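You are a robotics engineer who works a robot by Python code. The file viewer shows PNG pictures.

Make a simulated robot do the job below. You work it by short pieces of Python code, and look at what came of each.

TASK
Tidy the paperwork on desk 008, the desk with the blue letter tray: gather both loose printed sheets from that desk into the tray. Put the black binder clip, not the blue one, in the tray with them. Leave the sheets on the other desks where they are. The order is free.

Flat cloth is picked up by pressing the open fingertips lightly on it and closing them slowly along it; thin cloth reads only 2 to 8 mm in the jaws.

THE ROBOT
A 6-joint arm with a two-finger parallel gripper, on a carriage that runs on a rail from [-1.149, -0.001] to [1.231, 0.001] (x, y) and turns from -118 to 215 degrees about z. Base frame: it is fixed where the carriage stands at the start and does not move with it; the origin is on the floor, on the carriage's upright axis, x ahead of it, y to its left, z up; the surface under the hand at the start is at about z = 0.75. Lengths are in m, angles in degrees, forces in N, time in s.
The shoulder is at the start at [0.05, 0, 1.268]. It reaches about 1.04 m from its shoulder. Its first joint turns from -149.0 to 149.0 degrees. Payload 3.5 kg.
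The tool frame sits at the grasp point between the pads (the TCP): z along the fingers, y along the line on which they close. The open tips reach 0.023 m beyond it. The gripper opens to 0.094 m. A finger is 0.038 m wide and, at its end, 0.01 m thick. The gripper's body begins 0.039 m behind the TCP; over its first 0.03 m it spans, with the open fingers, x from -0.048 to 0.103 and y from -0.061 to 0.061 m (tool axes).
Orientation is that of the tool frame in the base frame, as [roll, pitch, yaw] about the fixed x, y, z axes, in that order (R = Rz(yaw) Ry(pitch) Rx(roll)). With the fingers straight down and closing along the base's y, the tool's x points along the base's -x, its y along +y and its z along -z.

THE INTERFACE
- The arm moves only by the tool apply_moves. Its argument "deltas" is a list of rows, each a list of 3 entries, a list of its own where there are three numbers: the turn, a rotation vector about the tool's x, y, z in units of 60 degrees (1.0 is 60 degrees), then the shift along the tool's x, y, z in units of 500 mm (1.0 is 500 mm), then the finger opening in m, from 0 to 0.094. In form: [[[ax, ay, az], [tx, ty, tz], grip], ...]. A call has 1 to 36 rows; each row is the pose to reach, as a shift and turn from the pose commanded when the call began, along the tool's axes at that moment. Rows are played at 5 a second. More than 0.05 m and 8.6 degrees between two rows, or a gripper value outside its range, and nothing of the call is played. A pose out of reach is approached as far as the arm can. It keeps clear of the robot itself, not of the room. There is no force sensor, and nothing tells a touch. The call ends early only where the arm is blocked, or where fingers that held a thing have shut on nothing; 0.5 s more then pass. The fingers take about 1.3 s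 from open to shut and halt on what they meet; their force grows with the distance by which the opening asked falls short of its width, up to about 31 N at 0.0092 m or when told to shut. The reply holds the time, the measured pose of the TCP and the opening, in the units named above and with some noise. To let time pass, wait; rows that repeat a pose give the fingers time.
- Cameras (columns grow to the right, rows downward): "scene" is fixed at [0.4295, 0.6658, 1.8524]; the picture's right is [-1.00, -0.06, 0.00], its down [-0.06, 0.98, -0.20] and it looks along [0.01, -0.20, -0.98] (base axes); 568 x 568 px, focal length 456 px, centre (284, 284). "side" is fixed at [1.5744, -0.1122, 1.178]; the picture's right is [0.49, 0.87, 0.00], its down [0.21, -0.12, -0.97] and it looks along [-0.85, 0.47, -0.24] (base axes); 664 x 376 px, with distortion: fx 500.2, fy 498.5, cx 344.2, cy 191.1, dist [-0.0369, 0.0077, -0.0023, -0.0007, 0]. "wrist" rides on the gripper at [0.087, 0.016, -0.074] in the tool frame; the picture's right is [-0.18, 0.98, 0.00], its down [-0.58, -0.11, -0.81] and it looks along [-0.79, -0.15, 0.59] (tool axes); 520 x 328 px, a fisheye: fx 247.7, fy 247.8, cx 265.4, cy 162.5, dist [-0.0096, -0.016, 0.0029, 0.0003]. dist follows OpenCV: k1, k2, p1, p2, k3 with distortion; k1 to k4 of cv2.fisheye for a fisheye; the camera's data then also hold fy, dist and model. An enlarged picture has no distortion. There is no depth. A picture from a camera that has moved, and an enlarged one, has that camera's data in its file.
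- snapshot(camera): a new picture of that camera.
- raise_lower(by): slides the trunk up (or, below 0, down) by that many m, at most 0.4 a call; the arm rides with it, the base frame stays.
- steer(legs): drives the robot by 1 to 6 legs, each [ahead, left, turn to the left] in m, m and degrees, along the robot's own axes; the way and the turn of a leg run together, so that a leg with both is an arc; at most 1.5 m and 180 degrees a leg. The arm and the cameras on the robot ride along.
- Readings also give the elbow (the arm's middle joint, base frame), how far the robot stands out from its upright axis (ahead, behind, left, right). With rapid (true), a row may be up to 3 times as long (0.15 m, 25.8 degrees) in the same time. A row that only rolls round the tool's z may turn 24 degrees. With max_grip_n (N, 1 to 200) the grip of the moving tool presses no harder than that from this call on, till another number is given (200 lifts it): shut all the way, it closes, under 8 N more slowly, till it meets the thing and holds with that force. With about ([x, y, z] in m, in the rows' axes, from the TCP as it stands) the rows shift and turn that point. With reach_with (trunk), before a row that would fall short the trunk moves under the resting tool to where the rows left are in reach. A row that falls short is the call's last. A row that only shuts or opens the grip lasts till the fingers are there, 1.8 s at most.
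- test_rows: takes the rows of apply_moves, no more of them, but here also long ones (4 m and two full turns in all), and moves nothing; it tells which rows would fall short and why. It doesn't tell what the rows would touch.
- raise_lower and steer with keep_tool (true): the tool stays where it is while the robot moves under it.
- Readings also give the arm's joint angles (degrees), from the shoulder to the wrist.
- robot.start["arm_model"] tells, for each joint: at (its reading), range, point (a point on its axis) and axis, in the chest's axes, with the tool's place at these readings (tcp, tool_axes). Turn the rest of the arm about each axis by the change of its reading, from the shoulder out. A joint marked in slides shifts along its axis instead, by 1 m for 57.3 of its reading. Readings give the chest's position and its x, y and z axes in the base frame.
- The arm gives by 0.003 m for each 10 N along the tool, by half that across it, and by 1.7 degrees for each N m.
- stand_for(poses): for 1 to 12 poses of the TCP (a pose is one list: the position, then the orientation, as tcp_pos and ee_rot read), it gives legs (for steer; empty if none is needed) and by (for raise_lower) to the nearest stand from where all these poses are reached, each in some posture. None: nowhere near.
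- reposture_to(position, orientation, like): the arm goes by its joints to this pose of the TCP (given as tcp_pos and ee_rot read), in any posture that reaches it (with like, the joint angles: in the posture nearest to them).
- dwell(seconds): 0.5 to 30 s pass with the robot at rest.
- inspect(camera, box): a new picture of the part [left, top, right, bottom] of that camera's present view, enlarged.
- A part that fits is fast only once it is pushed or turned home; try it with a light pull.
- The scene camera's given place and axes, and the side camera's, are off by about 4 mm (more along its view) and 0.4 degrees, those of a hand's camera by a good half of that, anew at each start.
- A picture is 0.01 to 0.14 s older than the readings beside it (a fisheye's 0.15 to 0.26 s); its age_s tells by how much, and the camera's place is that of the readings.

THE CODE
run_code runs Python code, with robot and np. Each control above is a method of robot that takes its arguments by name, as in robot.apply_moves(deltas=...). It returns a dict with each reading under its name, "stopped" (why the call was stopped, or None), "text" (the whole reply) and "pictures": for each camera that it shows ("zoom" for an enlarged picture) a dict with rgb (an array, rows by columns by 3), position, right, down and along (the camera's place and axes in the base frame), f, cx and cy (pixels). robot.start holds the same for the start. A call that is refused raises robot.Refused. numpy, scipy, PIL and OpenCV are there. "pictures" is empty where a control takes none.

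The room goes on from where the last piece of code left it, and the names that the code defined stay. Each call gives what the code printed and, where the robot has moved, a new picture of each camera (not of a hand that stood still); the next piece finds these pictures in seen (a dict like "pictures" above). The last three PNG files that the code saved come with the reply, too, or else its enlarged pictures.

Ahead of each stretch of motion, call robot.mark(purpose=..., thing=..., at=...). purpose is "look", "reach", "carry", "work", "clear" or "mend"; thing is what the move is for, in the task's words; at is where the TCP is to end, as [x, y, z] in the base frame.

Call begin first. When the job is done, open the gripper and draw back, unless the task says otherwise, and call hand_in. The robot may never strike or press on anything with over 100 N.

Request:
begin()

```text
The code runs in /workdir/runs/start0.
time: 0.0
tcp_pos: [0.6201, 0.4259, 1.0963]
ee_rot: [180.0, 0.0, 180.0]
grip_width: 0.0939
joint angles: [-36.8, 0.0, 7.9, 9.9, 0.0, -90.0, 36.8]
elbow: [0.5391, 0.363, 1.2647]
trunk travel left (down, up): [-0.793, 0.177]
robot x, y, heading: [-0.0, -0.0039, 0.4]
stands out: [1.441, 1.359, 0.487, 0.218]
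chest position: [0.0002, -0.0002, 1.2669]
chest axes: [[1.0, 0.0, 0.0], [0.0, 1.0, 0.0], [0.0, 0.0, 1.0]]
at 0 s; pictures: scene, wrist, side
```

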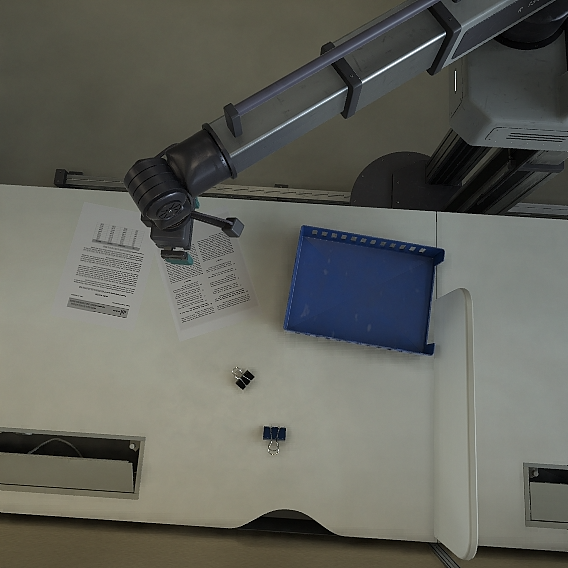

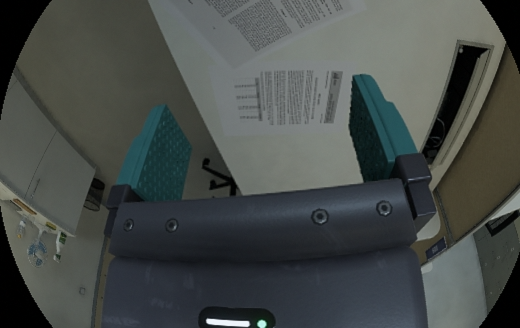

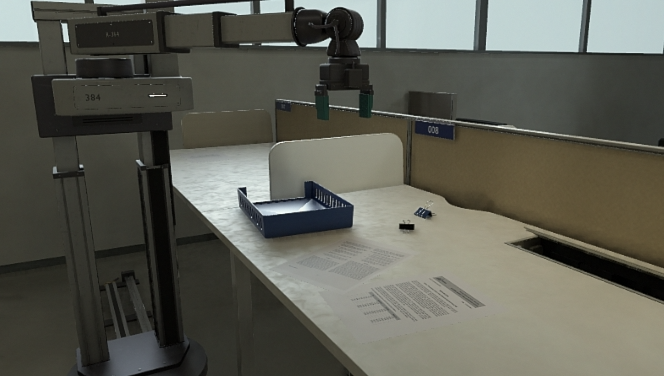

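```python
import json
s=robot.start
print({k:v for k,v in s.items() if k not in('pictures','text')})
for c,p in s['pictures'].items():
    print(c,{k:v for k,v in p.items() if k!='rgb'})
from PIL import Image
z1=robot.inspect(camera='scene',box=[40,170,280,410])
z2=robot.inspect(camera='scene',box=[260,190,470,400])
z3=robot.inspect(camera='side',box=[220,160,520,370])
print(z1['text'])
for z in (z1,z2,z3):
    p=z['pictures']['zoom'];print({k:v for k,v in p.items() if k!='rgb'},p['rgb'].shape)
```

```text
{'stopped': None, 'time': 0.0, 'tcp_pos': [0.6201, 0.4259, 1.0963], 'ee_rot': [180.0, 0.0, 180.0], 'grip_width': 0.0939, 'joint angles': [-36.8, 0.0, 7.9, 9.9, 0.0, -90.0, 36.8], 'elbow': [0.5391, 0.363, 1.2647], 'trunk travel left (down, up)': [-0.793, 0.177], 'robot x, y, heading': [-0.0, -0.0039, 0.4], 'stands out': [1.441, 1.359, 0.487, 0.218], 'chest position': [0.0002, -0.0002, 1.2669], 'chest axes': [[1.0, 0.0, 0.0], [0.0, 1.0, 0.0], [0.0, 0.0, 1.0]], 'arm_model': {'at': [-36.8, 0.0, 7.92, 9.9, 0.0, -90.0, 36.8], 'range': [[-147.0, 147.0], [0.0, 0.0], [0.0, 14.0], [0.0, 14.0], [-164.0, 164.0], [-115.0, 115.0], [-172.0, 172.0]], 'point': [[0.05, 0.0, -0.11], [0.05, 0.0, 0.0], [0.3848, 0.2505, 0.0], [0.5393, 0.366, 0.0], [0.5393, 0.366, 0.0], [0.6194, 0.4259, 0.0], [0.6194, 0.4259, -0.065]], 'axis': [[0.0, 0.0, -1.0], [0.0, 0.0, 0.0], [0.8008, 0.599, 0.0], [0.8008, 0.599, 0.0], [0.8008, 0.599, 0.0], [0.599, -0.8007, 0.0], [0.0, 0.0, -1.0]], 'slides': [False, False, True, True, False, False, False], 'tcp': [0.6194, 0.4259, -0.172], 'tool_axes': [[-1.0, 0.0, 0.0], [0.0, 1.0, 0.0], [0.0, 0.0, -1.0]]}}
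scene {'position': array([0.4295, 0.6658, 1.8524]), 'right': array([-0.998 , -0.0637,  0.    ]), 'down': array([-0.0624,  0.9777, -0.2003]), 'along': array([ 0.0128, -0.1999, -0.9797]), 'f': 455.5, 'cx': 284.0, 'cy': 284.0, 'age_s': 0.134}
wrist {'position': array([0.5318, 0.442 , 1.1689]), 'right': array([1.834e-01, 9.830e-01, 4.000e-04]), 'down': array([ 0.5824, -0.1089,  0.8056]), 'along': array([ 0.7919, -0.1475, -0.5925]), 'f': 247.7, 'cx': 265.4, 'cy': 162.5, 'fy': 247.8, 'dist': array([-0.0096, -0.016 ,  0.0029,  0.0003]), 'model': 'fisheye', 'age_s': 0.195}
side {'position': array([ 1.5744, -0.1122,  1.178 ]), 'right': array([0.4876, 0.8731, 0.    ]), 'down': array([ 0.2081, -0.1162, -0.9712]), 'along': array([-0.8479,  0.4735, -0.2383]), 'f': 500.2, 'cx': 344.2, 'cy': 191.1, 'fy': 498.5, 'dist': array([-0.0369,  0.0077, -0.0023, -0.0007,  0.    ]), 'model': 'radial', 'age_s': 0.1}
2.37 times; it has an f, cx and cy of its own
{'position': array([0.4295, 0.6658, 1.8524]), 'right': array([-0.998 , -0.0637,  0.    ]), 'down': array([-0.0624,  0.9777, -0.2003]), 'along': array([ 0.0128, -0.1999, -0.9797]), 'f': 1078.0, 'cx': 577.5, 'cy': 269.8, 'age_s': 0.134} (568, 568, 3)
{'position': array([0.4295, 0.6658, 1.8524]), 'right': array([-0.998 , -0.0637,  0.    ]), 'down': array([-0.0624,  0.9777, -0.2003]), 'along': array([ 0.0128, -0.1999, -0.9797]), 'f': 1232.0, 'cx': 64.9, 'cy': 254.2, 'age_s': 0.134} (568, 568, 3)
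{'position': array([ 1.5744, -0.1122,  1.178 ]), 'right': array([0.4876, 0.8731, 0.    ]), 'down': array([ 0.2081, -0.1162, -0.9712]), 'along': array([-0.8479,  0.4735, -0.2383]), 'f': 884.3, 'cx': 285.3, 'cy': 55.1, 'age_s': 0.1} (377, 664, 3)
at 0 s; pictures: 002_zoom.png, 003_zoom.png, 004_zoom.png
```

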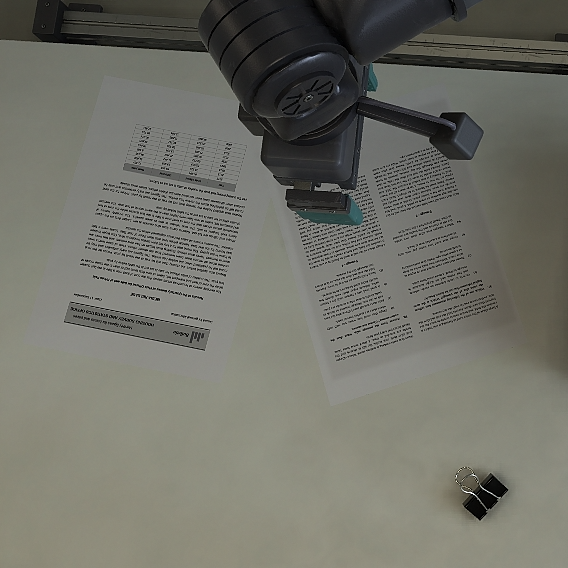

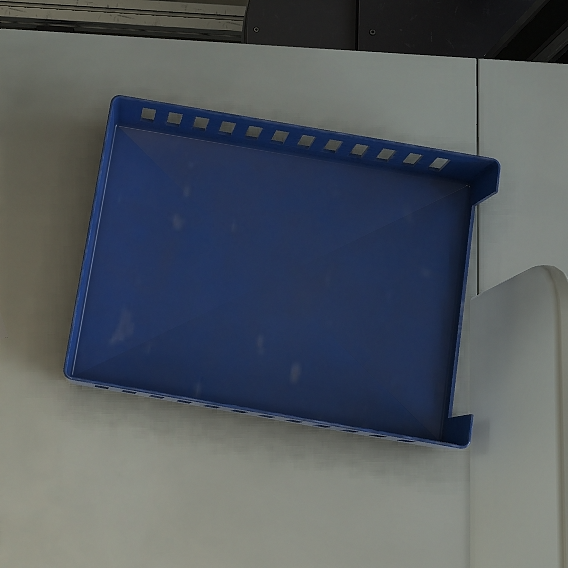

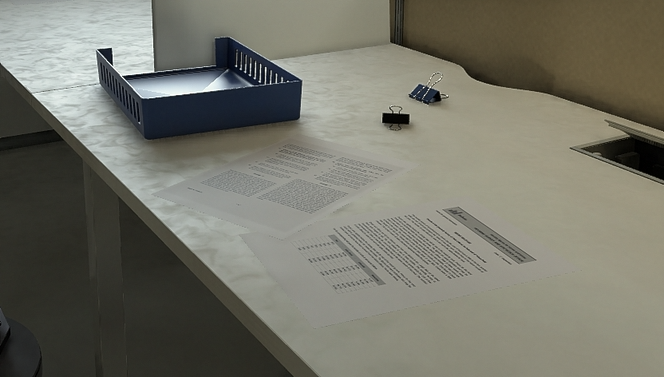

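```python
import cv2
def zoom(cam,box,name=None,stretch=False):
    p=robot.inspect(camera=cam,box=box)['pictures']['zoom']
    if name:
        im=p['rgb']
        if stretch:
            g=im.astype(float); lo,hi=np.percentile(g,stretch[0]),np.percentile(g,stretch[1])
            im=np.clip((g-lo)/(hi-lo)*255,0,255).astype(np.uint8)
        Image.fromarray(im).save(name)
    return p
def ray(p,u,v):
    f=p['f'];fy=p.get('fy',f)
    if p.get('model')=='fisheye':
        K=np.array([[f,0,p['cx']],[0,fy,p['cy']],[0,0,1.]])
        x,y=cv2.fisheye.undistortPoints(np.array([[[u,v]]],float),K,np.array(p['dist'],float))[0,0]
    elif p.get('model')=='radial':
        K=np.array([[f,0,p['cx']],[0,fy,p['cy']],[0,0,1.]])
        x,y=cv2.undistortPoints(np.array([[[u,v]]],float),K,np.array(p['dist'],float))[0,0]
    else:
        x=(u-p['cx'])/f;y=(v-p['cy'])/fy
    d=x*np.array(p['right'])+y*np.array(p['down'])+np.array(p['along'])
    return np.array(p['position']),d/np.linalg.norm(d)
def onz(p,u,v,z=0.75):
    o,d=ray(p,u,v);return o+d*(z-o[2])/d[2]
def tri(obs):
    A=np.zeros((3,3));b=np.zeros(3);rs=[ray(*x) for x in obs]
    for o,d in rs:
        M=np.eye(3)-np.outer(d,d);A+=M;b+=M@o
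    X=np.linalg.solve(A,b)
    return X,[float(np.linalg.norm(np.cross(X-o,d))) for o,d in rs]
def proj(p,X):
    q=np.array(X)-p['position'];c=np.array([q@p['right'],q@p['down'],q@p['along']])
    f=p['f'];fy=p.get('fy',f);K=np.array([[f,0,p['cx']],[0,fy,p['cy']],[0,0,1.]])
    if p.get('model')=='fisheye':
        return cv2.fisheye.projectPoints(c.reshape(1,1,3),np.zeros(3),np.zeros(3),K,np.array(p['dist'],float))[0][0,0]
    if p.get('model')=='radial':
        return cv2.projectPoints(c.reshape(1,1,3),np.zeros(3),np.zeros(3),K,np.array(p['dist'],float))[0][0,0]
    return np.array([f*c[0]/c[2]+p['cx'],fy*c[1]/c[2]+p['cy']])
np.set_printoptions(precision=4,suppress=True)
a=zoom('scene',[40,185,180,325],'a.png',(15,99.9))
b=zoom('scene',[135,200,275,340],'b.png',(20,99.9))
c=zoom('side',[275,225,505,355],'c.png',(10,99.9))
```

```text
at 0 s; pictures: a.png, b.png, c.png
```

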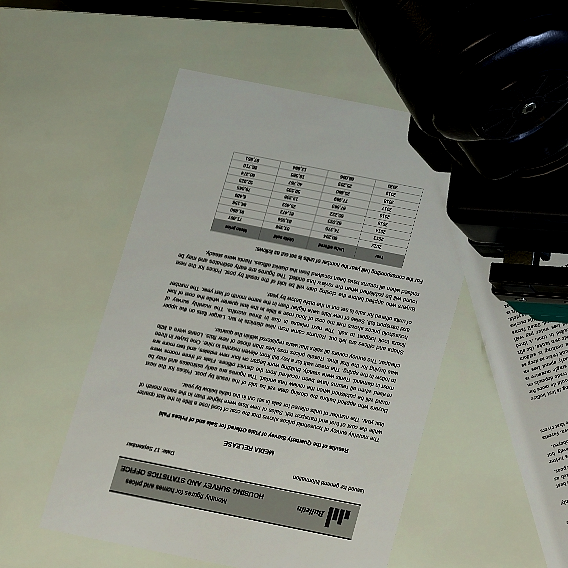

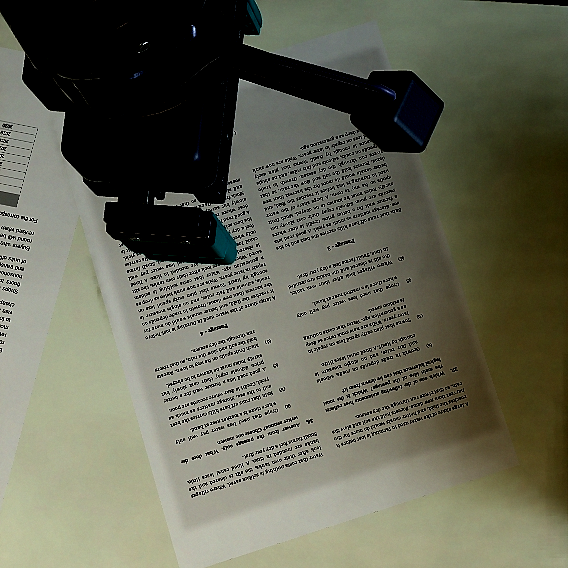

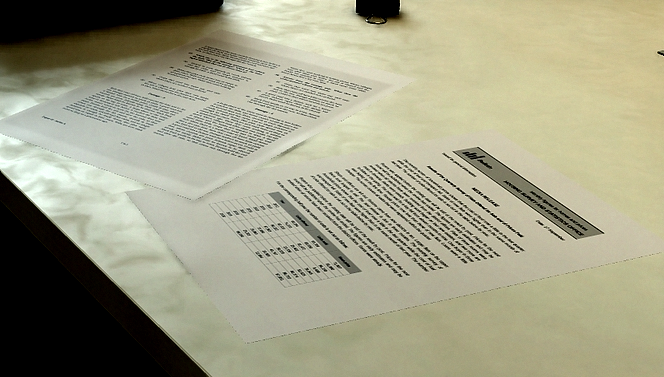

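```python
print('A c1',tri([(a,180,68),(c,246,343)]))
print('A banner',tri([(a,109,491),(c,606,234)]))
print('A banner2',tri([(a,352,540),(c,478,147)]))
print('A table',tri([(a,233,152),(c,284,288)]))
print('B c1',tri([(b,376,23),(c,-3,131)]))
print('B c3',tri([(b,180,570),(c,416,79)]))
print('B c4',tri([(b,511,469),(c,219,29)]))
for nm,p,u,v in [('A1',a,180,68),('A2',c,126,192),('A3',c,497,131),('A1',c,246,343),('B1',b,376,23),('B2',c,195,199),('B3',b,180,570),('B4',b,511,469),('edge',a,0,7),('edge',a,350,29),('edge',c,0,171),('edge',c,210,376)]:
    print(nm,onz(p,u,v))
d=zoom('side',[300,250,410,312],'a.png',(1,99.9))
e=zoom('scene',[215,350,310,465],'b.png')
f=zoom('side',[370,190,470,247],'c.png')
```

```text
A c1 (array([0.9671, 0.258 , 0.7516]), [0.0013866728740764853, 0.0013866728740763198])
A banner (array([0.9683, 0.5285, 0.7518]), [0.0017113298394555478, 0.0017113298394556154])
A banner2 (array([0.8187, 0.5483, 0.751 ]), [0.001954971267886802, 0.001954971267886962])
A table (array([0.9255, 0.3104, 0.7511]), [0.0021000372274553674, 0.002100037227455519])
B c1 (array([0.6027, 0.2478, 0.7467]), [0.00339030682087825, 0.003390306820878364])
B c3 (array([0.685 , 0.594 , 0.7516]), [0.0021086841786398356, 0.0021086841786399167])
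B c4 (array([0.4923, 0.5184, 0.7502]), [0.005140524727804113, 0.005140524727804176])
A1 [0.9686 0.2586 0.75  ]
A2 [0.7576 0.2857 0.75  ]
A3 [0.7997 0.5803 0.75  ]
A1 [0.964  0.2583 0.75  ]
B1 [0.6009 0.2458 0.75  ]
B2 [0.7904 0.3219 0.75  ]
B3 [0.6866 0.5956 0.75  ]
B4 [0.4949 0.5228 0.75  ]
edge [1.0893 0.225  0.75  ]
edge [0.8649 0.2257 0.75  ]
edge [0.6828 0.2224 0.75  ]
edge [0.9828 0.2245 0.75  ]
at 0 s; pictures: a.png, b.png, c.png
```

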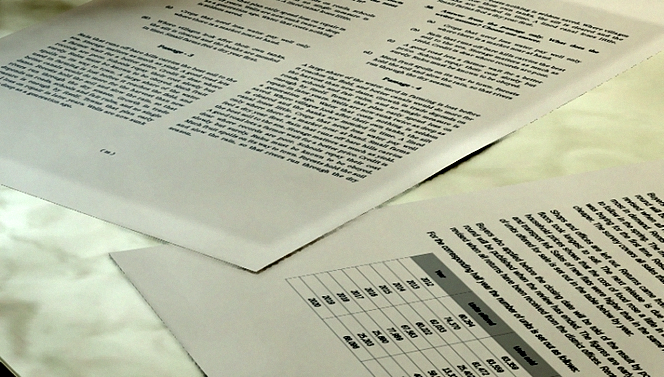

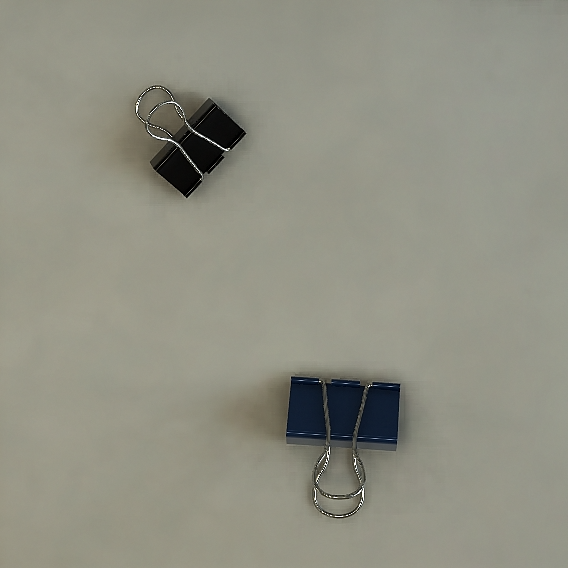

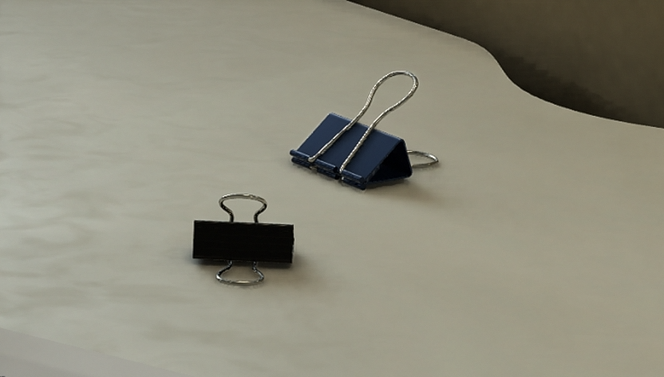

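```python
d=zoom('side',[310,270,390,315],'a.png',(0.2,99.9))
e=zoom('scene',[275,205,455,385],'b.png')
f=zoom('side',[228,172,368,251],'c.png')
```

```text
at 0 s; pictures: a.png, b.png, c.png
```

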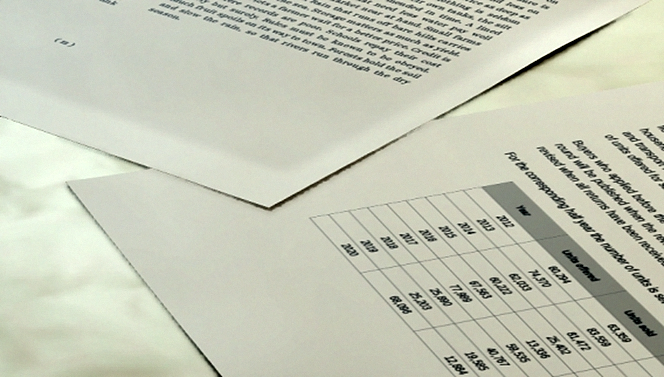

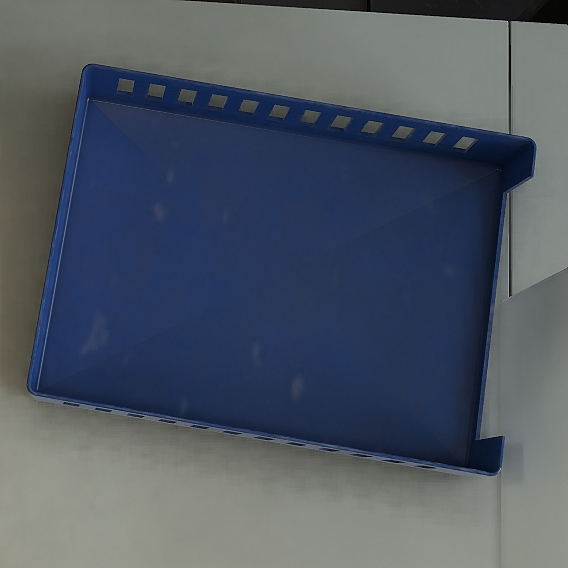

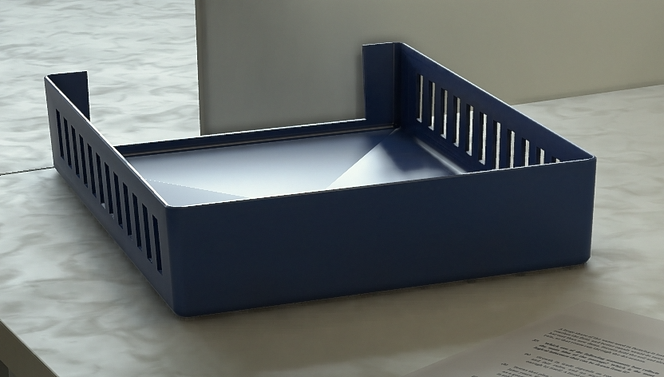

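```python
T1=tri([(e,85,64),(f,172,209)]);T2=tri([(e,27,394),(f,598,157)]);T3=tri([(e,501,475),(f,399,42)]);T4=tri([(e,536,138),(f,44,75)])
for t in (T1,T2,T3,T4):print(t)
print('floor',tri([(e,467,466),(f,398,128)]), onz(e,89,99,0.753),onz(e,501,169,0.753),onz(e,467,466,0.753),onz(e,37,392,0.753))
print('bottom',onz(f,180,317),onz(f,590,262))
Tc=np.mean([t[0] for t in (T1,T2,T3,T4)],0);print(Tc)
for p,q in ((T1,T2),(T2,T3),(T3,T4),(T4,T1)):
    v=q[0]-p[0];print(np.linalg.norm(v),np.degrees(np.arctan2(v[1],v[0])))
S=robot.start['pictures']
print('divider',tri([(S['scene'],466,290),(S['side'],274,146)]),onz(S['scene'],437,298),onz(S['side'],270,200))
g=zoom('scene',[220,355,268,403],'a.png')
h=zoom('side',[385,212,431,238],'b.png')
w=zoom('wrist',[130,0,400,170],'c.png')
print(g['f'],h['f'])
```

```text
(array([0.4088, 0.3064, 0.8124]), [0.0013032010204671704, 0.0013032010204671826])
(array([0.4358, 0.558 , 0.8142]), [0.0028833857745124863, 0.0028833857745124924])
(array([0.0934, 0.5942, 0.8114]), [0.0025740596291317433, 0.0025740596291319406])
(array([0.0674, 0.3427, 0.8112]), [0.0012019720891214697, 0.0012019720891214467])
floor (array([0.1008, 0.5868, 0.7514]), [0.0006677317069423681, 0.0006677317069423938]) [0.4034 0.3163 0.753 ] [0.0755 0.3531 0.753 ] [0.1017 0.5875 0.753 ] [0.4302 0.5523 0.753 ]
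bottom [0.4052 0.3085 0.75  ] [0.4301 0.5529 0.75  ]
[0.2513 0.4504 0.8123]
0.25305349777202124 83.89142339280913
0.3443061634261414 173.9643065451817
0.2528612295918143 -95.90818534835533
0.3434118702199971 -6.06675310741157
divider (array([0.0693, 0.4685, 0.9362]), [0.0009746455980770949, 0.0009746455980772956]) [0.0668 0.4519 0.75  ] [0.0403 0.46   0.75  ]
5389.9 7185.9
at 0 s; pictures: a.png, b.png, c.png
```

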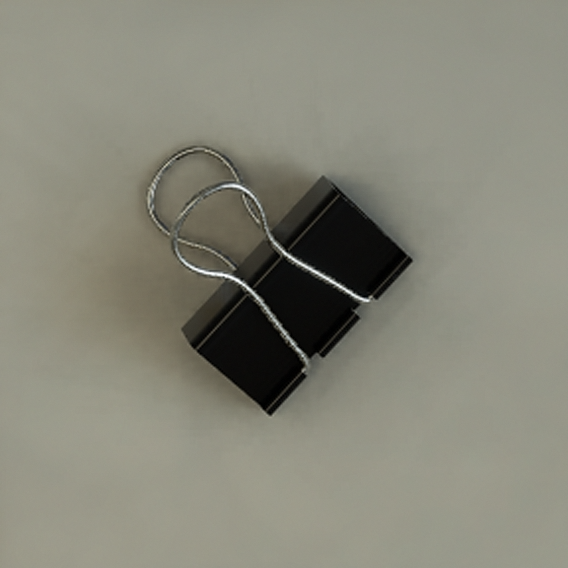

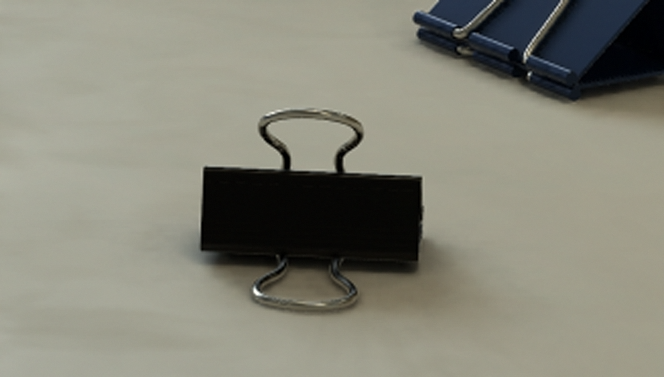

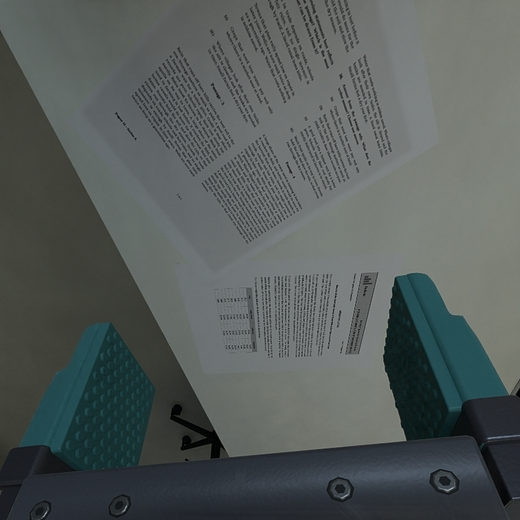

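```python
from scipy.spatial.transform import Rotation as Ro, Slerp
r=robot.snapshot(camera='scene');print({k:v for k,v in r.items() if k!='pictures'})
print('chair',onz(S['wrist'],206,165,0.03),onz(S['wrist'],232,188,0.08))
print('clip',tri([(g,196,349),(h,421,177)]),tri([(g,338,190),(h,204,167)]))
print(onz(g,270,415,0.754),onz(g,412,260,0.754),onz(g,181,329,0.752),onz(g,323,175,0.752))
t=robot.test_rows(deltas=[[[0,0,0],[0,0,0.1*i],0.094] for i in range(1,7)]);print(t['text'])
k1=zoom('scene',[400,0,568,230],'a.png',(0.2,99.5))
k2=zoom('side',[0,0,400,376],'b.png',(0.2,90))
k3=zoom('side',[270,0,420,135],'c.png',(0.2,70))
```

```text
{'stopped': None, 'text': 'taken', 'taken': ''}
chair [ 1.9996 -0.3165  0.03  ] [ 2.3026 -0.1844  0.08  ]
clip (array([0.5371, 0.6876, 0.7673]), [0.002479860219367905, 0.0024798602193675983]) (array([0.5119, 0.6553, 0.7672]), [0.002281367606624987, 0.0022813676066250517])
[0.5242 0.7017 0.754 ] [0.4984 0.6698 0.754 ] [0.5435 0.6862 0.752 ] [0.5176 0.6543 0.752 ]
would fall short: row 1, 2, 3, 4, 5, 6 (row 1: the arm can't take that pose from this posture; short by 0.05 m and 0.0 degrees; the last pose is in reach with the trunk moved by -0.3 m; with reach_with the robot looks for a place from which the rows are in reach)
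at 0 s; pictures: scene, wrist, side, a.png, b.png, c.png
```

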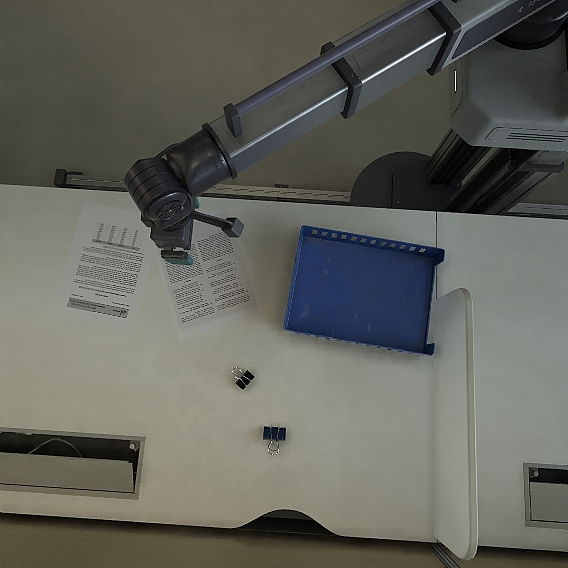

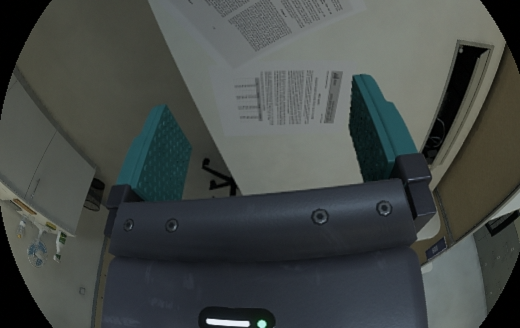

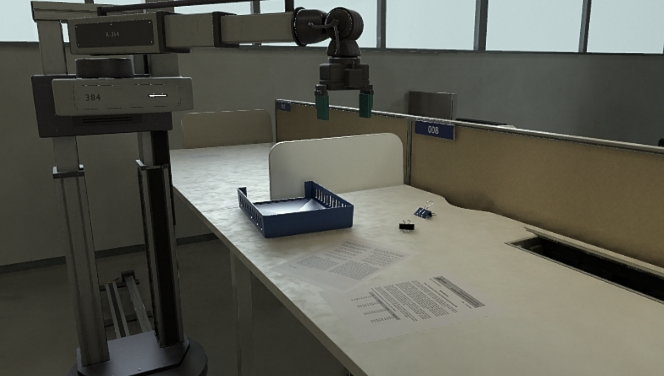

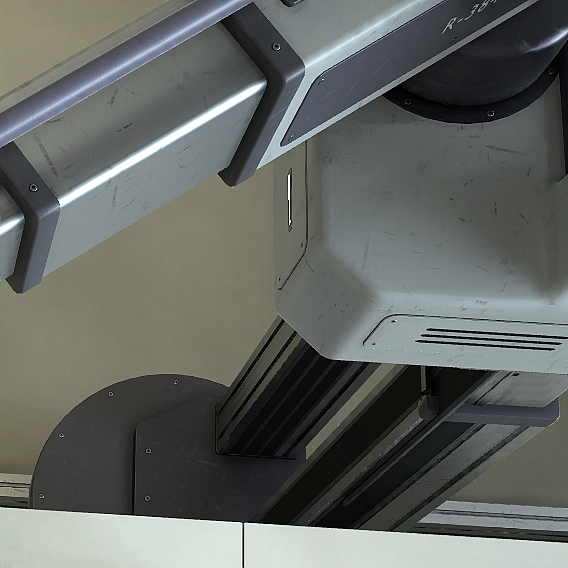

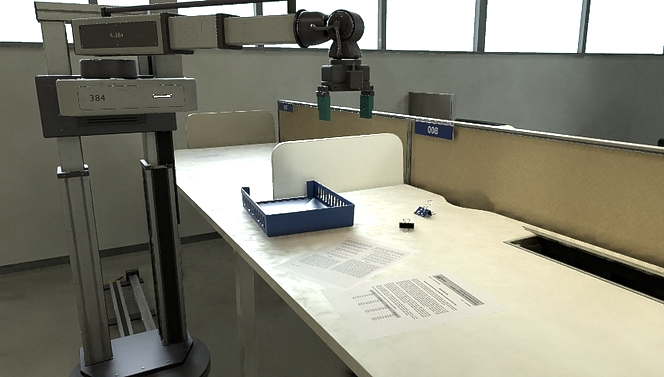

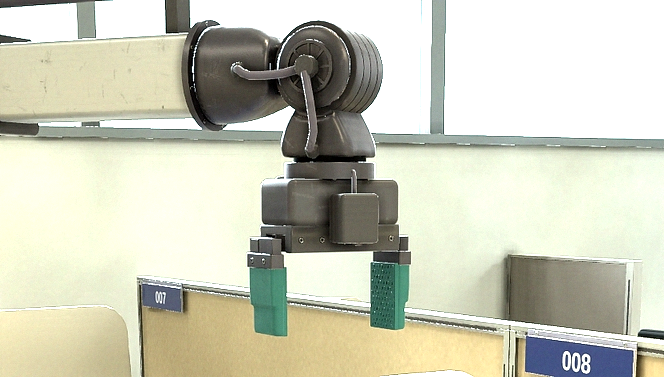

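```python
for dz in (0.002,0.005,0.01,0.02,0.03,0.04,0.05,-0.01,-0.02,-0.03,-0.04,-0.05):
    t=robot.test_rows(deltas=[[[0,0,0],[0,0,dz/0.5],0.094]]);print(dz,t['text'])
t=robot.test_rows(deltas=[[[0,0,0],[0,0,0.005*i/0.5],0.094] for i in range(1,30)]);print(t)
print('chest',tri([(k1,333,360),(k2,195,79)]),tri([(k1,308,240),(k2,183,80)]))
import inspect as ins
print([m for m in dir(robot) if not m.startswith('_')])
```

```text
0.002 every row is in reach
0.005 would fall short: row 1 (row 1: the arm can't take that pose from this posture; short by 0.005 m and 0.0 degrees; no clear posture reaches the last pose from here; with reach_with the robot looks for a place from which the rows are in reach)
0.01 would fall short: row 1 (row 1: the arm can't take that pose from this posture; short by 0.01 m and 0.0 degrees; no clear posture reaches the last pose from here; with reach_with the robot looks for a place from which the rows are in reach)
0.02 would fall short: row 1 (row 1: the arm can't take that pose from this posture; short by 0.02 m and 0.0 degrees; no clear posture reaches the last pose from here; with reach_with the robot looks for a place from which the rows are in reach)
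0.03 would fall short: row 1 (row 1: the arm can't take that pose from this posture; short by 0.03 m and 0.0 degrees; no clear posture reaches the last pose from here; with reach_with the robot looks for a place from which the rows are in reach)
0.04 would fall short: row 1 (row 1: the arm can't take that pose from this posture; short by 0.04 m and 0.0 degrees; no clear posture reaches the last pose from here; with reach_with the robot looks for a place from which the rows are in reach)
0.05 would fall short: row 1 (row 1: the arm can't take that pose from this posture; short by 0.05 m and 0.0 degrees; the last pose is in reach with the trunk moved by -0.05 m; with reach_with the robot looks for a place from which the rows are in reach)
-0.01 would fall short: row 1 (row 1: the arm can't take that pose from this posture; short by 0.01 m and 0.0 degrees; no clear posture reaches the last pose from here; with reach_with the robot looks for a place from which the rows are in reach)
-0.02 would fall short: row 1 (row 1: the arm can't take that pose from this posture; short by 0.02 m and 0.0 degrees; no clear posture reaches the last pose from here; with reach_with the robot looks for a place from which the rows are in reach)
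-0.03 would fall short: row 1 (row 1: the arm can't take that pose from this posture; short by 0.03 m and 0.0 degrees; no clear posture reaches the last pose from here; with reach_with the robot looks for a place from which the rows are in reach)
-0.04 would fall short: row 1 (row 1: the arm can't take that pose from this posture; short by 0.04 m and 0.0 degrees; no clear posture reaches the last pose from here; with reach_with the robot looks for a place from which the rows are in reach)
-0.05 would fall short: row 1 (row 1: the arm can't take that pose from this posture; short by 0.05 m and 0.0 degrees; the last pose is in reach with the trunk moved by 0.05 m; with reach_with the robot looks for a place from which the rows are in reach)
{'stopped': None, 'text': "would fall short: row 1, 2, 3, 4, 5, 6, 7, 8, 9, 10, 11, 12, 13, 14, 15, 16, 17, 18, 19, 20, 21, 22, 23, 24, 25, 26, 27, 28, 29 (row 1: the arm can't take that pose from this posture; short by 0.005 m and 0.0 degrees; no clear posture reaches the last pose from here; with reach_with the robot looks for a place from which the rows are in reach)", 'would fall short': "row 1, 2, 3, 4, 5, 6, 7, 8, 9, 10, 11, 12, 13, 14, 15, 16, 17, 18, 19, 20, 21, 22, 23, 24, 25, 26, 27, 28, 29 (row 1: the arm can't take that pose from this posture; short by 0.005 m and 0.0 degrees; no clear posture reaches the last pose from here; with reach_with the robot looks for a place from which the rows are in reach)", 'pictures': {}}
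chest (array([0.1225, 0.2313, 1.1395]), [0.025454911527315195, 0.025454911527315202]) (array([0.1519, 0.1726, 1.1498]), [0.002727914488879143, 0.002727914488879195])
['Refused', 'start']
at 0 s; pictures: scene, wrist, side
```

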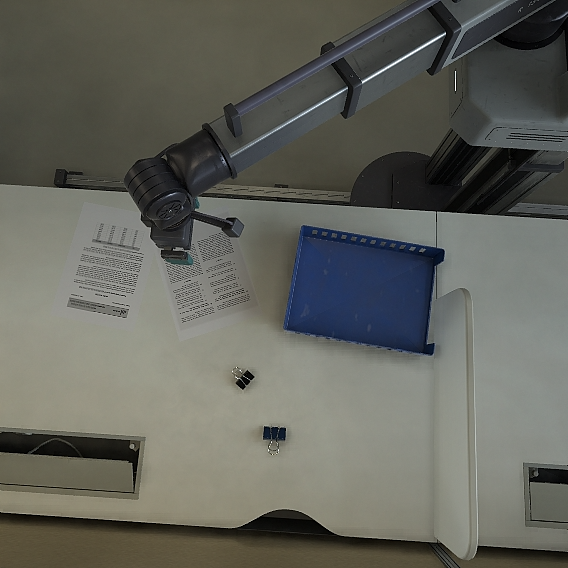

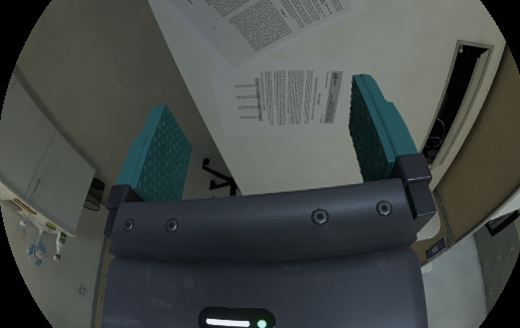

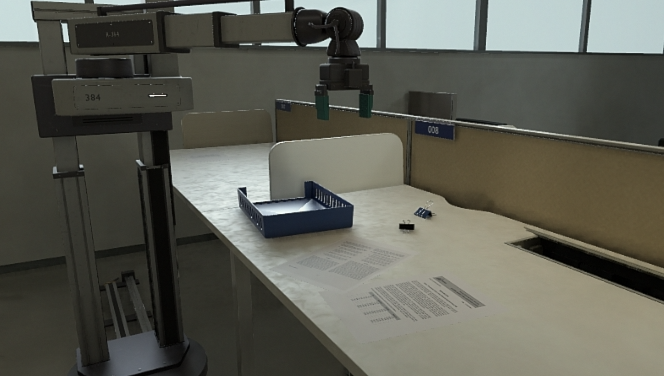

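```python
def onx(p,u,v,x):
    o,d=ray(p,u,v);return o+d*(x-o[0])/d[0]
k4=zoom('side',[20,40,220,153],'b.png',(0.2,97))
for z in (1.15,1.10,1.06):print(onz(k1,333,360,z),onz(k1,566,372,z),onz(k1,375,292,z),onz(k1,310,238,z),onz(k1,276,310,z))
for u,v in ((57,81),(78,81),(183,79),(196,79),(60,115),(197,111)):print(onx(k2,u,v,0.15),onx(k2,u,v,0.10))
print(robot.stand_for(poses=[[0.64,0.196,0.751,-90,0,0],[0.64,0.196,0.751,90,0,180]])['text'])
print(robot.stand_for(poses=[[0.64,0.42,0.773,180,0,180]])['text'])
```

```text
[0.1375 0.266  1.15  ] [-0.02    0.2648  1.15  ] [0.1076 0.213  1.15  ] [0.1517 0.1743 1.15  ] [0.1758 0.231  1.15  ]
[0.1167 0.2375 1.1   ] [-0.052   0.2363  1.1   ] [0.0847 0.1808 1.1   ] [0.1319 0.1393 1.1   ] [0.1577 0.2001 1.1   ]
[0.1001 0.2148 1.06  ] [-0.0776  0.2134  1.06  ] [0.0664 0.155  1.06  ] [0.1161 0.1114 1.06  ] [0.1433 0.1753 1.06  ]
[ 0.15   -0.1304  1.1519] [ 0.1    -0.131   1.1509]
[ 0.15   -0.0847  1.1514] [ 0.1    -0.0838  1.1505]
[0.15   0.1709 1.1541] [0.1    0.1809 1.1533]
[0.15   0.2061 1.1538] [0.1    0.2172 1.153 ]
[ 0.15  -0.134  1.069] [ 0.1    -0.1347  1.0651]
[0.15   0.2025 1.0657] [0.1    0.2136 1.0617]
legs: None
by: None
legs: None
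by: None
at 0 s; pictures: scene, wrist, side, b.png
```

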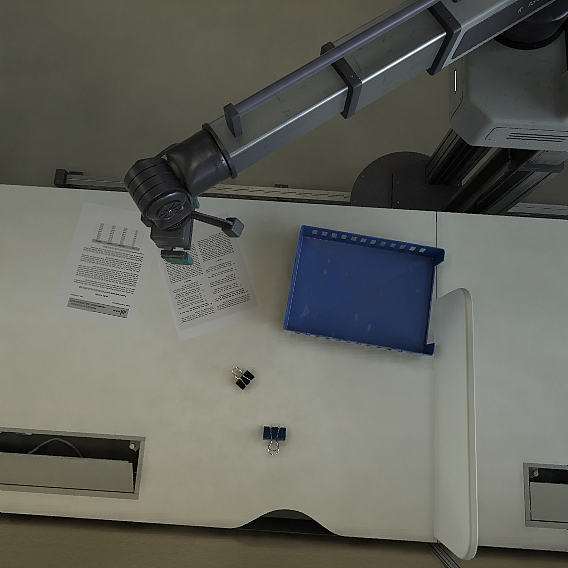

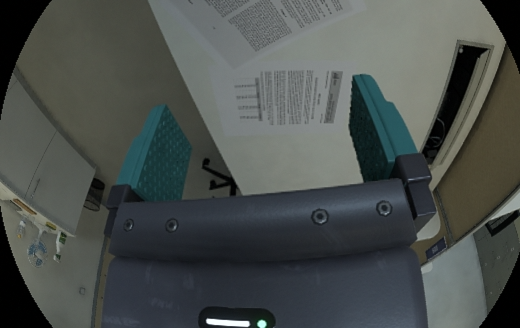

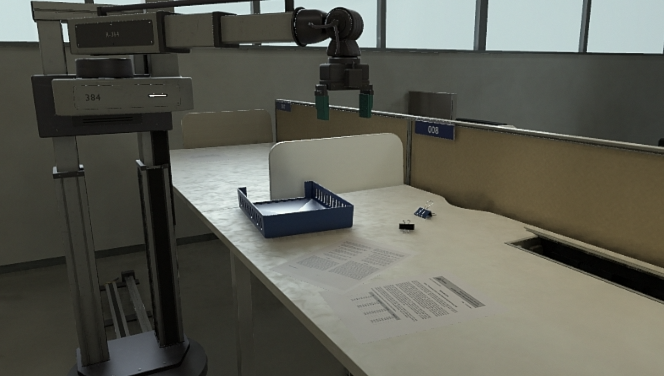

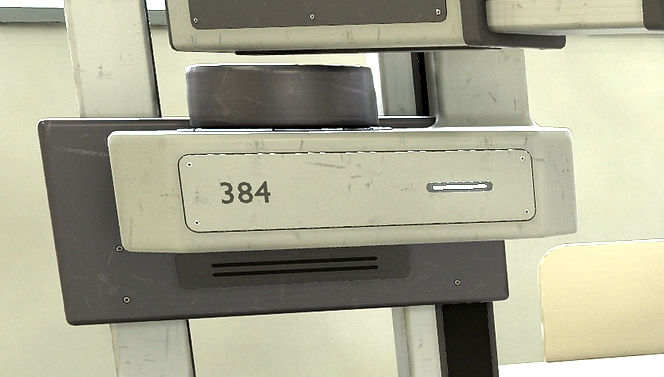

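```python
for P in ([0.64,0.196,0.768,90,0,180],[0.64,0.196,0.718,90,0,180],[0.64,0.42,0.796,180,0,180],[0.64,0.42,0.746,180,0,180],[0.64,0.42,0.846,180,0,180]):
    print(P,robot.stand_for(poses=[P])['text'].replace('\n',' '))
print('edge scene',onz(k1,0,509),onz(k1,243,523),onz(k1,566,541))
k5=zoom('side',[140,60,280,260],'a.png',(0.2,97))
for x in (0.09,0.1,0.11):print(onx(k4,573,130,x),onx(k4,578,230,x))
print({k:v for k,v in k5.items() if k!='rgb'})
for X in ([0.1,0.224,0.75],[0.1,0.215,1.06],[0.066,0.224,0.75]):print(proj(k5,X))
k6=zoom('side',[0,150,260,376],'b.png',(0.2,85))
```

```text
[0.64, 0.196, 0.768, 90, 0, 180] legs: [] by: -0.5
[0.64, 0.196, 0.718, 90, 0, 180] legs: None by: None
[0.64, 0.42, 0.796, 180, 0, 180] legs: [] by: -0.3
[0.64, 0.42, 0.746, 180, 0, 180] legs: None by: None
[0.64, 0.42, 0.846, 180, 0, 180] legs: None by: None
edge scene [0.3189 0.2289 0.75  ] [0.0675 0.2282 0.75  ] [-0.2645  0.2266  0.75  ]
[0.09   0.2205 1.153 ] [0.09   0.2186 1.0664]
[0.1    0.2182 1.1532] [0.1    0.2164 1.0672]
[0.11   0.216  1.1534] [0.11   0.2142 1.0679]
{'position': array([ 1.5744, -0.1122,  1.178 ]), 'right': array([0.4876, 0.8731, 0.    ]), 'down': array([ 0.2081, -0.1162, -0.9712]), 'along': array([-0.8479,  0.4735, -0.2383]), 'f': 933.0, 'cx': 583.5, 'cy': 246.3, 'age_s': 0.1}
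[320.8959 289.3807]
[301.4638  96.414 ]
[315.7684 284.2881]
at 0 s; pictures: scene, wrist, side, a.png, b.png
```

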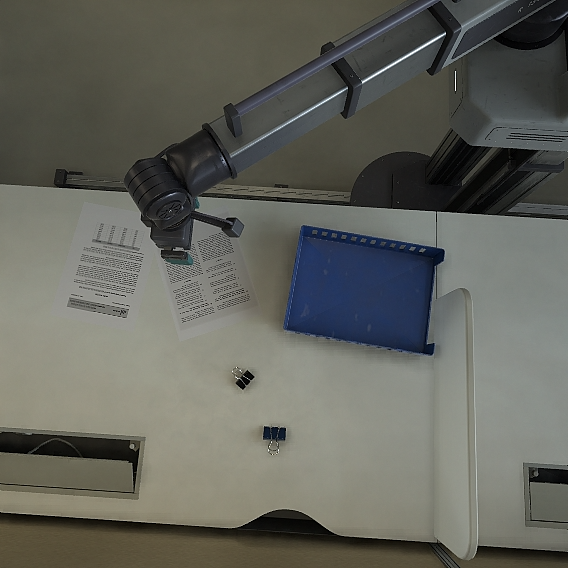

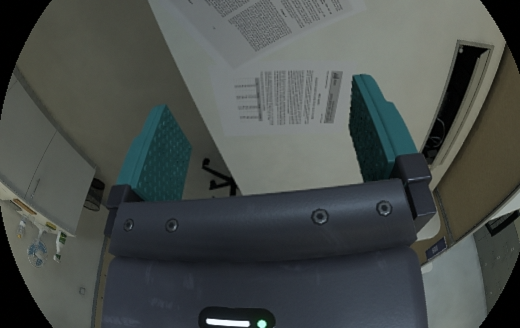

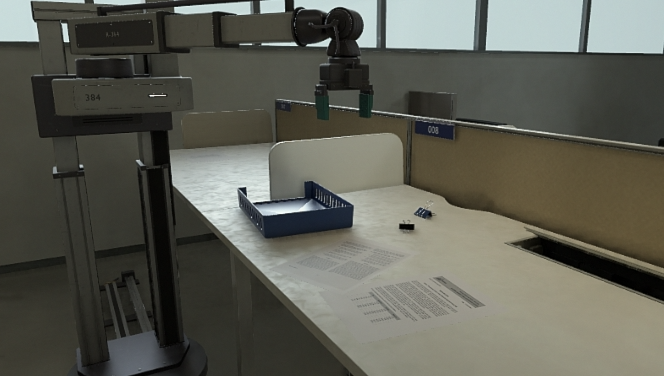

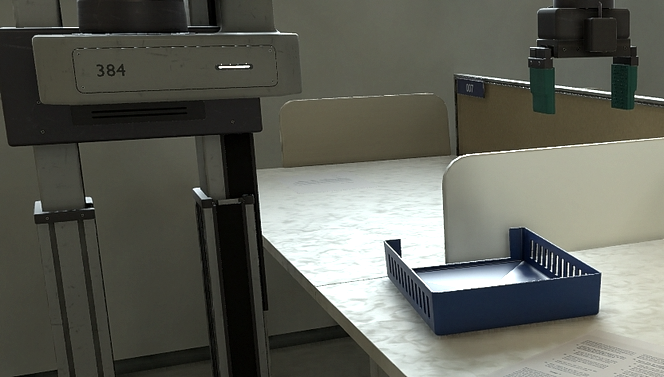

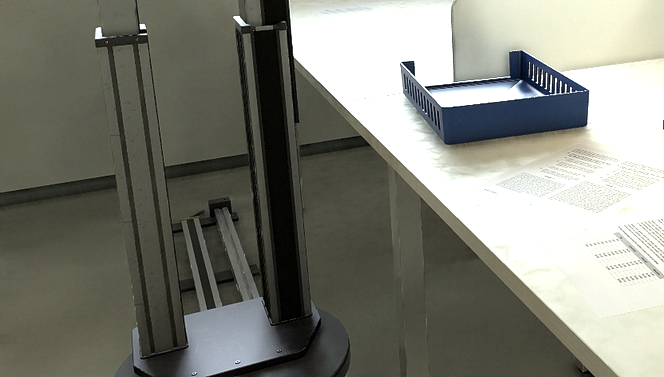

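```python
LW=0.172
def Rof(psi,tau):
    p,t=np.radians([psi,tau])
    z=np.array([np.cos(t)*np.cos(p),np.cos(t)*np.sin(p),-np.sin(t)])
    y=np.array([np.sin(t)*np.cos(p),np.sin(t)*np.sin(p),np.cos(t)])
    return np.column_stack([np.cross(y,z),y,z])
# state: wrist x, wrist y, heading, tilt, grip
st=np.array([0.6194,0.4259,90,90,0.094]); WZ=1.268
def tcp_of(s,wz=None):
    return np.array([s[0],s[1],WZ if wz is None else wz])+LW*Rof(s[2],s[3])[:,2]
def from_tcp(x,y,psi,tau,g):
    z=Rof(psi,tau)[:,2];return np.array([x-LW*z[0],y-LW*z[1],psi,tau,g])
def rows_of(states,s0=None):
    s0=st if s0 is None else s0
    R0=Rof(s0[2],s0[3]);p0=tcp_of(s0);out=[]
    for s in states:
        rv=Ro.from_matrix(R0.T@Rof(s[2],s[3])).as_rotvec(degrees=True)/60
        out.append([rv.tolist(),(R0.T@(tcp_of(s)-p0)/0.5).tolist(),float(np.clip(s[4],0,0.094))])
    return out
def ease(n):
    t=np.arange(1,n+1)/n;return 0.5-0.5*np.cos(np.pi*t)
def line(s0,s1,n): return [s0+(s1-s0)*u for u in ease(n)]
def test(states): return robot.test_rows(deltas=rows_of(states))['text']
for x,tau in ((0.18,0),(0.18,15),(0.18,30),(0.22,20),(0.22,30),(0.22,45),(0.3,30),(0.3,40),(0.3,50),(0.37,30),(0.37,40),(0.37,50),(0.37,60),(0.37,70)):
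    s1=from_tcp(x,0.45-(x-0.25)*0.105,174,tau,0.094)
    print(x,tau,test(line(st,s1,10))[:200])
print(test(line(st,from_tcp(0.645,0.14,90,0,0.094),10)))
print(test(line(st,from_tcp(0.86,0.39,82,90,0.094),10)))
```

```text
0.18 0 would fall short: row 8, 9, 10 (row 8: the arm would meet the robot's body; short by 0.024 m and 5.0 degrees; no clear posture reaches the last pose from here; it does with the tool turned by [0.0, 0.
0.18 15 would fall short: row 8, 9, 10 (row 8: the arm would meet the robot's body; short by 0.04 m and 9.0 degrees; no clear posture reaches the last pose from here; it does with the tool turned by [4.0, 0.0
0.18 30 would fall short: row 8, 9, 10 (row 8: the arm would meet the robot's body; short by 0.024 m and 5.0 degrees; no clear posture reaches the last pose from here; with reach_with the robot looks for a pl
0.22 20 would fall short: row 8, 9, 10 (row 8: the arm would meet the robot's body; short by 0.054 m and 12.0 degrees; no clear posture reaches the last pose from here; with reach_with the robot looks for a p
0.22 30 would fall short: row 8, 9, 10 (row 8: the arm would meet the robot's body; short by 0.042 m and 10.0 degrees; no clear posture reaches the last pose from here; with reach_with the robot looks for a p
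0.22 45 would fall short: row 9, 10 (row 9: the arm would meet the robot's body; short by 0.017 m and 4.0 degrees; no clear posture reaches the last pose from here; with reach_with the robot looks for a place
0.3 30 would fall short: row 7, 8, 9, 10 (row 7: the arm would meet the robot's body; short by 0.017 m and 4.0 degrees; no clear posture reaches the last pose from here; with reach_with the robot looks for a
0.3 40 would fall short: row 8, 9, 10 (row 8: the arm would meet the robot's body; short by 0.024 m and 6.0 degrees; no clear posture reaches the last pose from here; with reach_with the robot looks for a pl
0.3 50 every row is in reach
0.37 30 would fall short: row 7, 8, 9, 10 (row 7: the arm would meet the robot's body; short by 0.028 m and 8.0 degrees; no clear posture reaches the last pose from here; with reach_with the robot looks for a
0.37 40 would fall short: row 8, 9, 10 (row 8: the arm would meet the robot's body; short by 0.02 m and 6.0 degrees; no clear posture reaches the last pose from here; with reach_with the robot looks for a pla
0.37 50 every row is in reach
0.37 60 every row is in reach
0.37 70 every row is in reach
every row is in reach
would fall short: row 8, 9, 10 (row 8: joint 2, 3 at its end (1 is at the shoulder); short by 0.009 m and 0.0 degrees; no clear posture reaches the last pose from here; with reach_with the robot looks for a place from which the rows are in reach)
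at 0 s; pictures: scene, wrist, side
```

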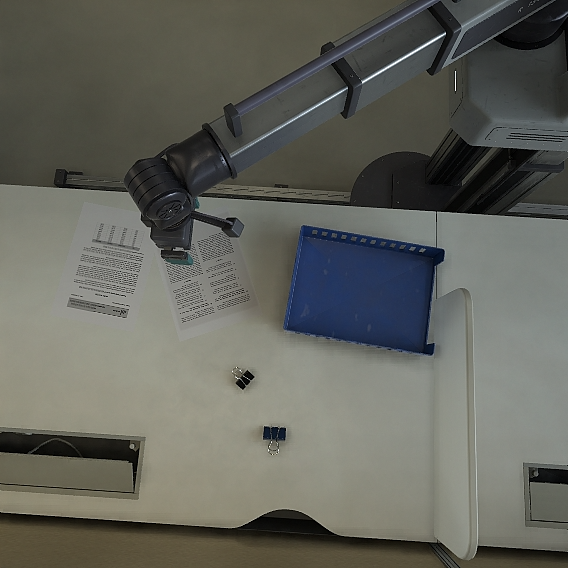

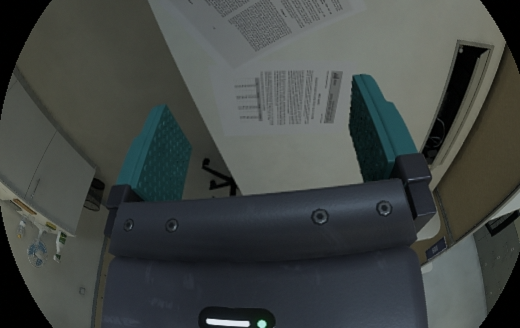

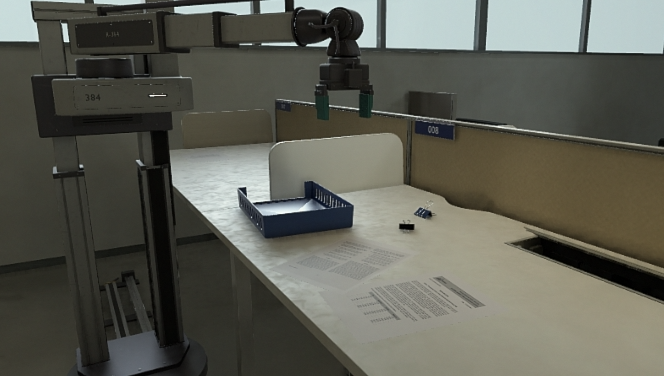

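```python
for x,tau in ((0.14,0),(0.14,30),(0.18,0),(0.18,15),(0.18,30),(0.22,0),(0.22,20),(0.22,30),(0.22,45),(0.3,10),(0.3,20),(0.3,30),(0.3,40),(0.3,50),(0.37,20),(0.37,30),(0.37,40),(0.37,50),(0.42,30),(0.42,40),(0.46,40),(0.46,50)):
    s1=from_tcp(x-0.19,0.45-(x-0.25)*0.105,174,tau,0.094)
    print(x,tau,test(line(st,s1,10))[:120])
print(test(line(st,from_tcp(0.65-0.19,0.14,90,0,0.094),10)))
def chroma(p,name):
    im=cv2.GaussianBlur(p['rgb'].astype(np.float32),(0,0),1.2)
    c=(im[...,2]-im[...,1])/(im.sum(-1)+30)
    lo,hi=np.percentile(c,3),np.percentile(c,80)
    Image.fromarray(np.clip((c-lo)/(hi-lo)*255,0,255).astype(np.uint8)).save(name)
a=zoom('scene',[40,150,280,390]);chroma(a,'a.png')
for u,v in ((85,113),(213,275),(439,140)):print(onz(w,u,v,0.751))
print('edge wrist',onz(w,0,32),onz(w,229,456))
```

```text
0.14 0 every row is in reach
0.14 30 every row is in reach
0.18 0 every row is in reach
0.18 15 every row is in reach
0.18 30 every row is in reach
0.22 0 every row is in reach
0.22 20 every row is in reach
0.22 30 every row is in reach
0.22 45 every row is in reach
0.3 10 would fall short: row 9, 10 (row 9: the arm would meet the robot's body; short by 0.011 m and 2.0 degrees; no clear post
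0.3 20 would fall short: row 9, 10 (row 9: the arm would meet the robot's body; short by 0.021 m and 4.0 degrees; no clear post
0.3 30 would fall short: row 9, 10 (row 9: the arm would meet the robot's body; short by 0.015 m and 3.0 degrees; no clear post
0.3 40 every row is in reach
0.3 50 every row is in reach
0.37 20 would fall short: row 8, 9, 10 (row 8: the arm would meet the robot's body; short by 0.047 m and 10.0 degrees; no clear 
0.37 30 would fall short: row 8, 9, 10 (row 8: the arm would meet the robot's body; short by 0.033 m and 7.0 degrees; no clear p
0.37 40 would fall short: row 8, 9, 10 (row 8: the arm would meet the robot's body; short by 0.01 m and 2.0 degrees; no clear po
0.37 50 every row is in reach
0.42 30 would fall short: row 8, 9, 10 (row 8: the arm would meet the robot's body; short by 0.053 m and 12.0 degrees; no clear 
0.42 40 would fall short: row 8, 9, 10 (row 8: the arm would meet the robot's body; short by 0.028 m and 6.0 degrees; no clear p
0.46 40 would fall short: row 8, 9, 10 (row 8: the arm would meet the robot's body; short by 0.026 m and 6.0 degrees; no clear p
0.46 50 every row is in reach
every row is in reach
[0.5963 0.262  0.751 ]
[0.7798 0.3311 0.751 ]
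[0.6793 0.5936 0.751 ]
edge wrist [0.5367 0.2233 0.75  ] [1.2647 0.2248 0.75  ]
at 0 s; pictures: scene, wrist, side, a.png
```

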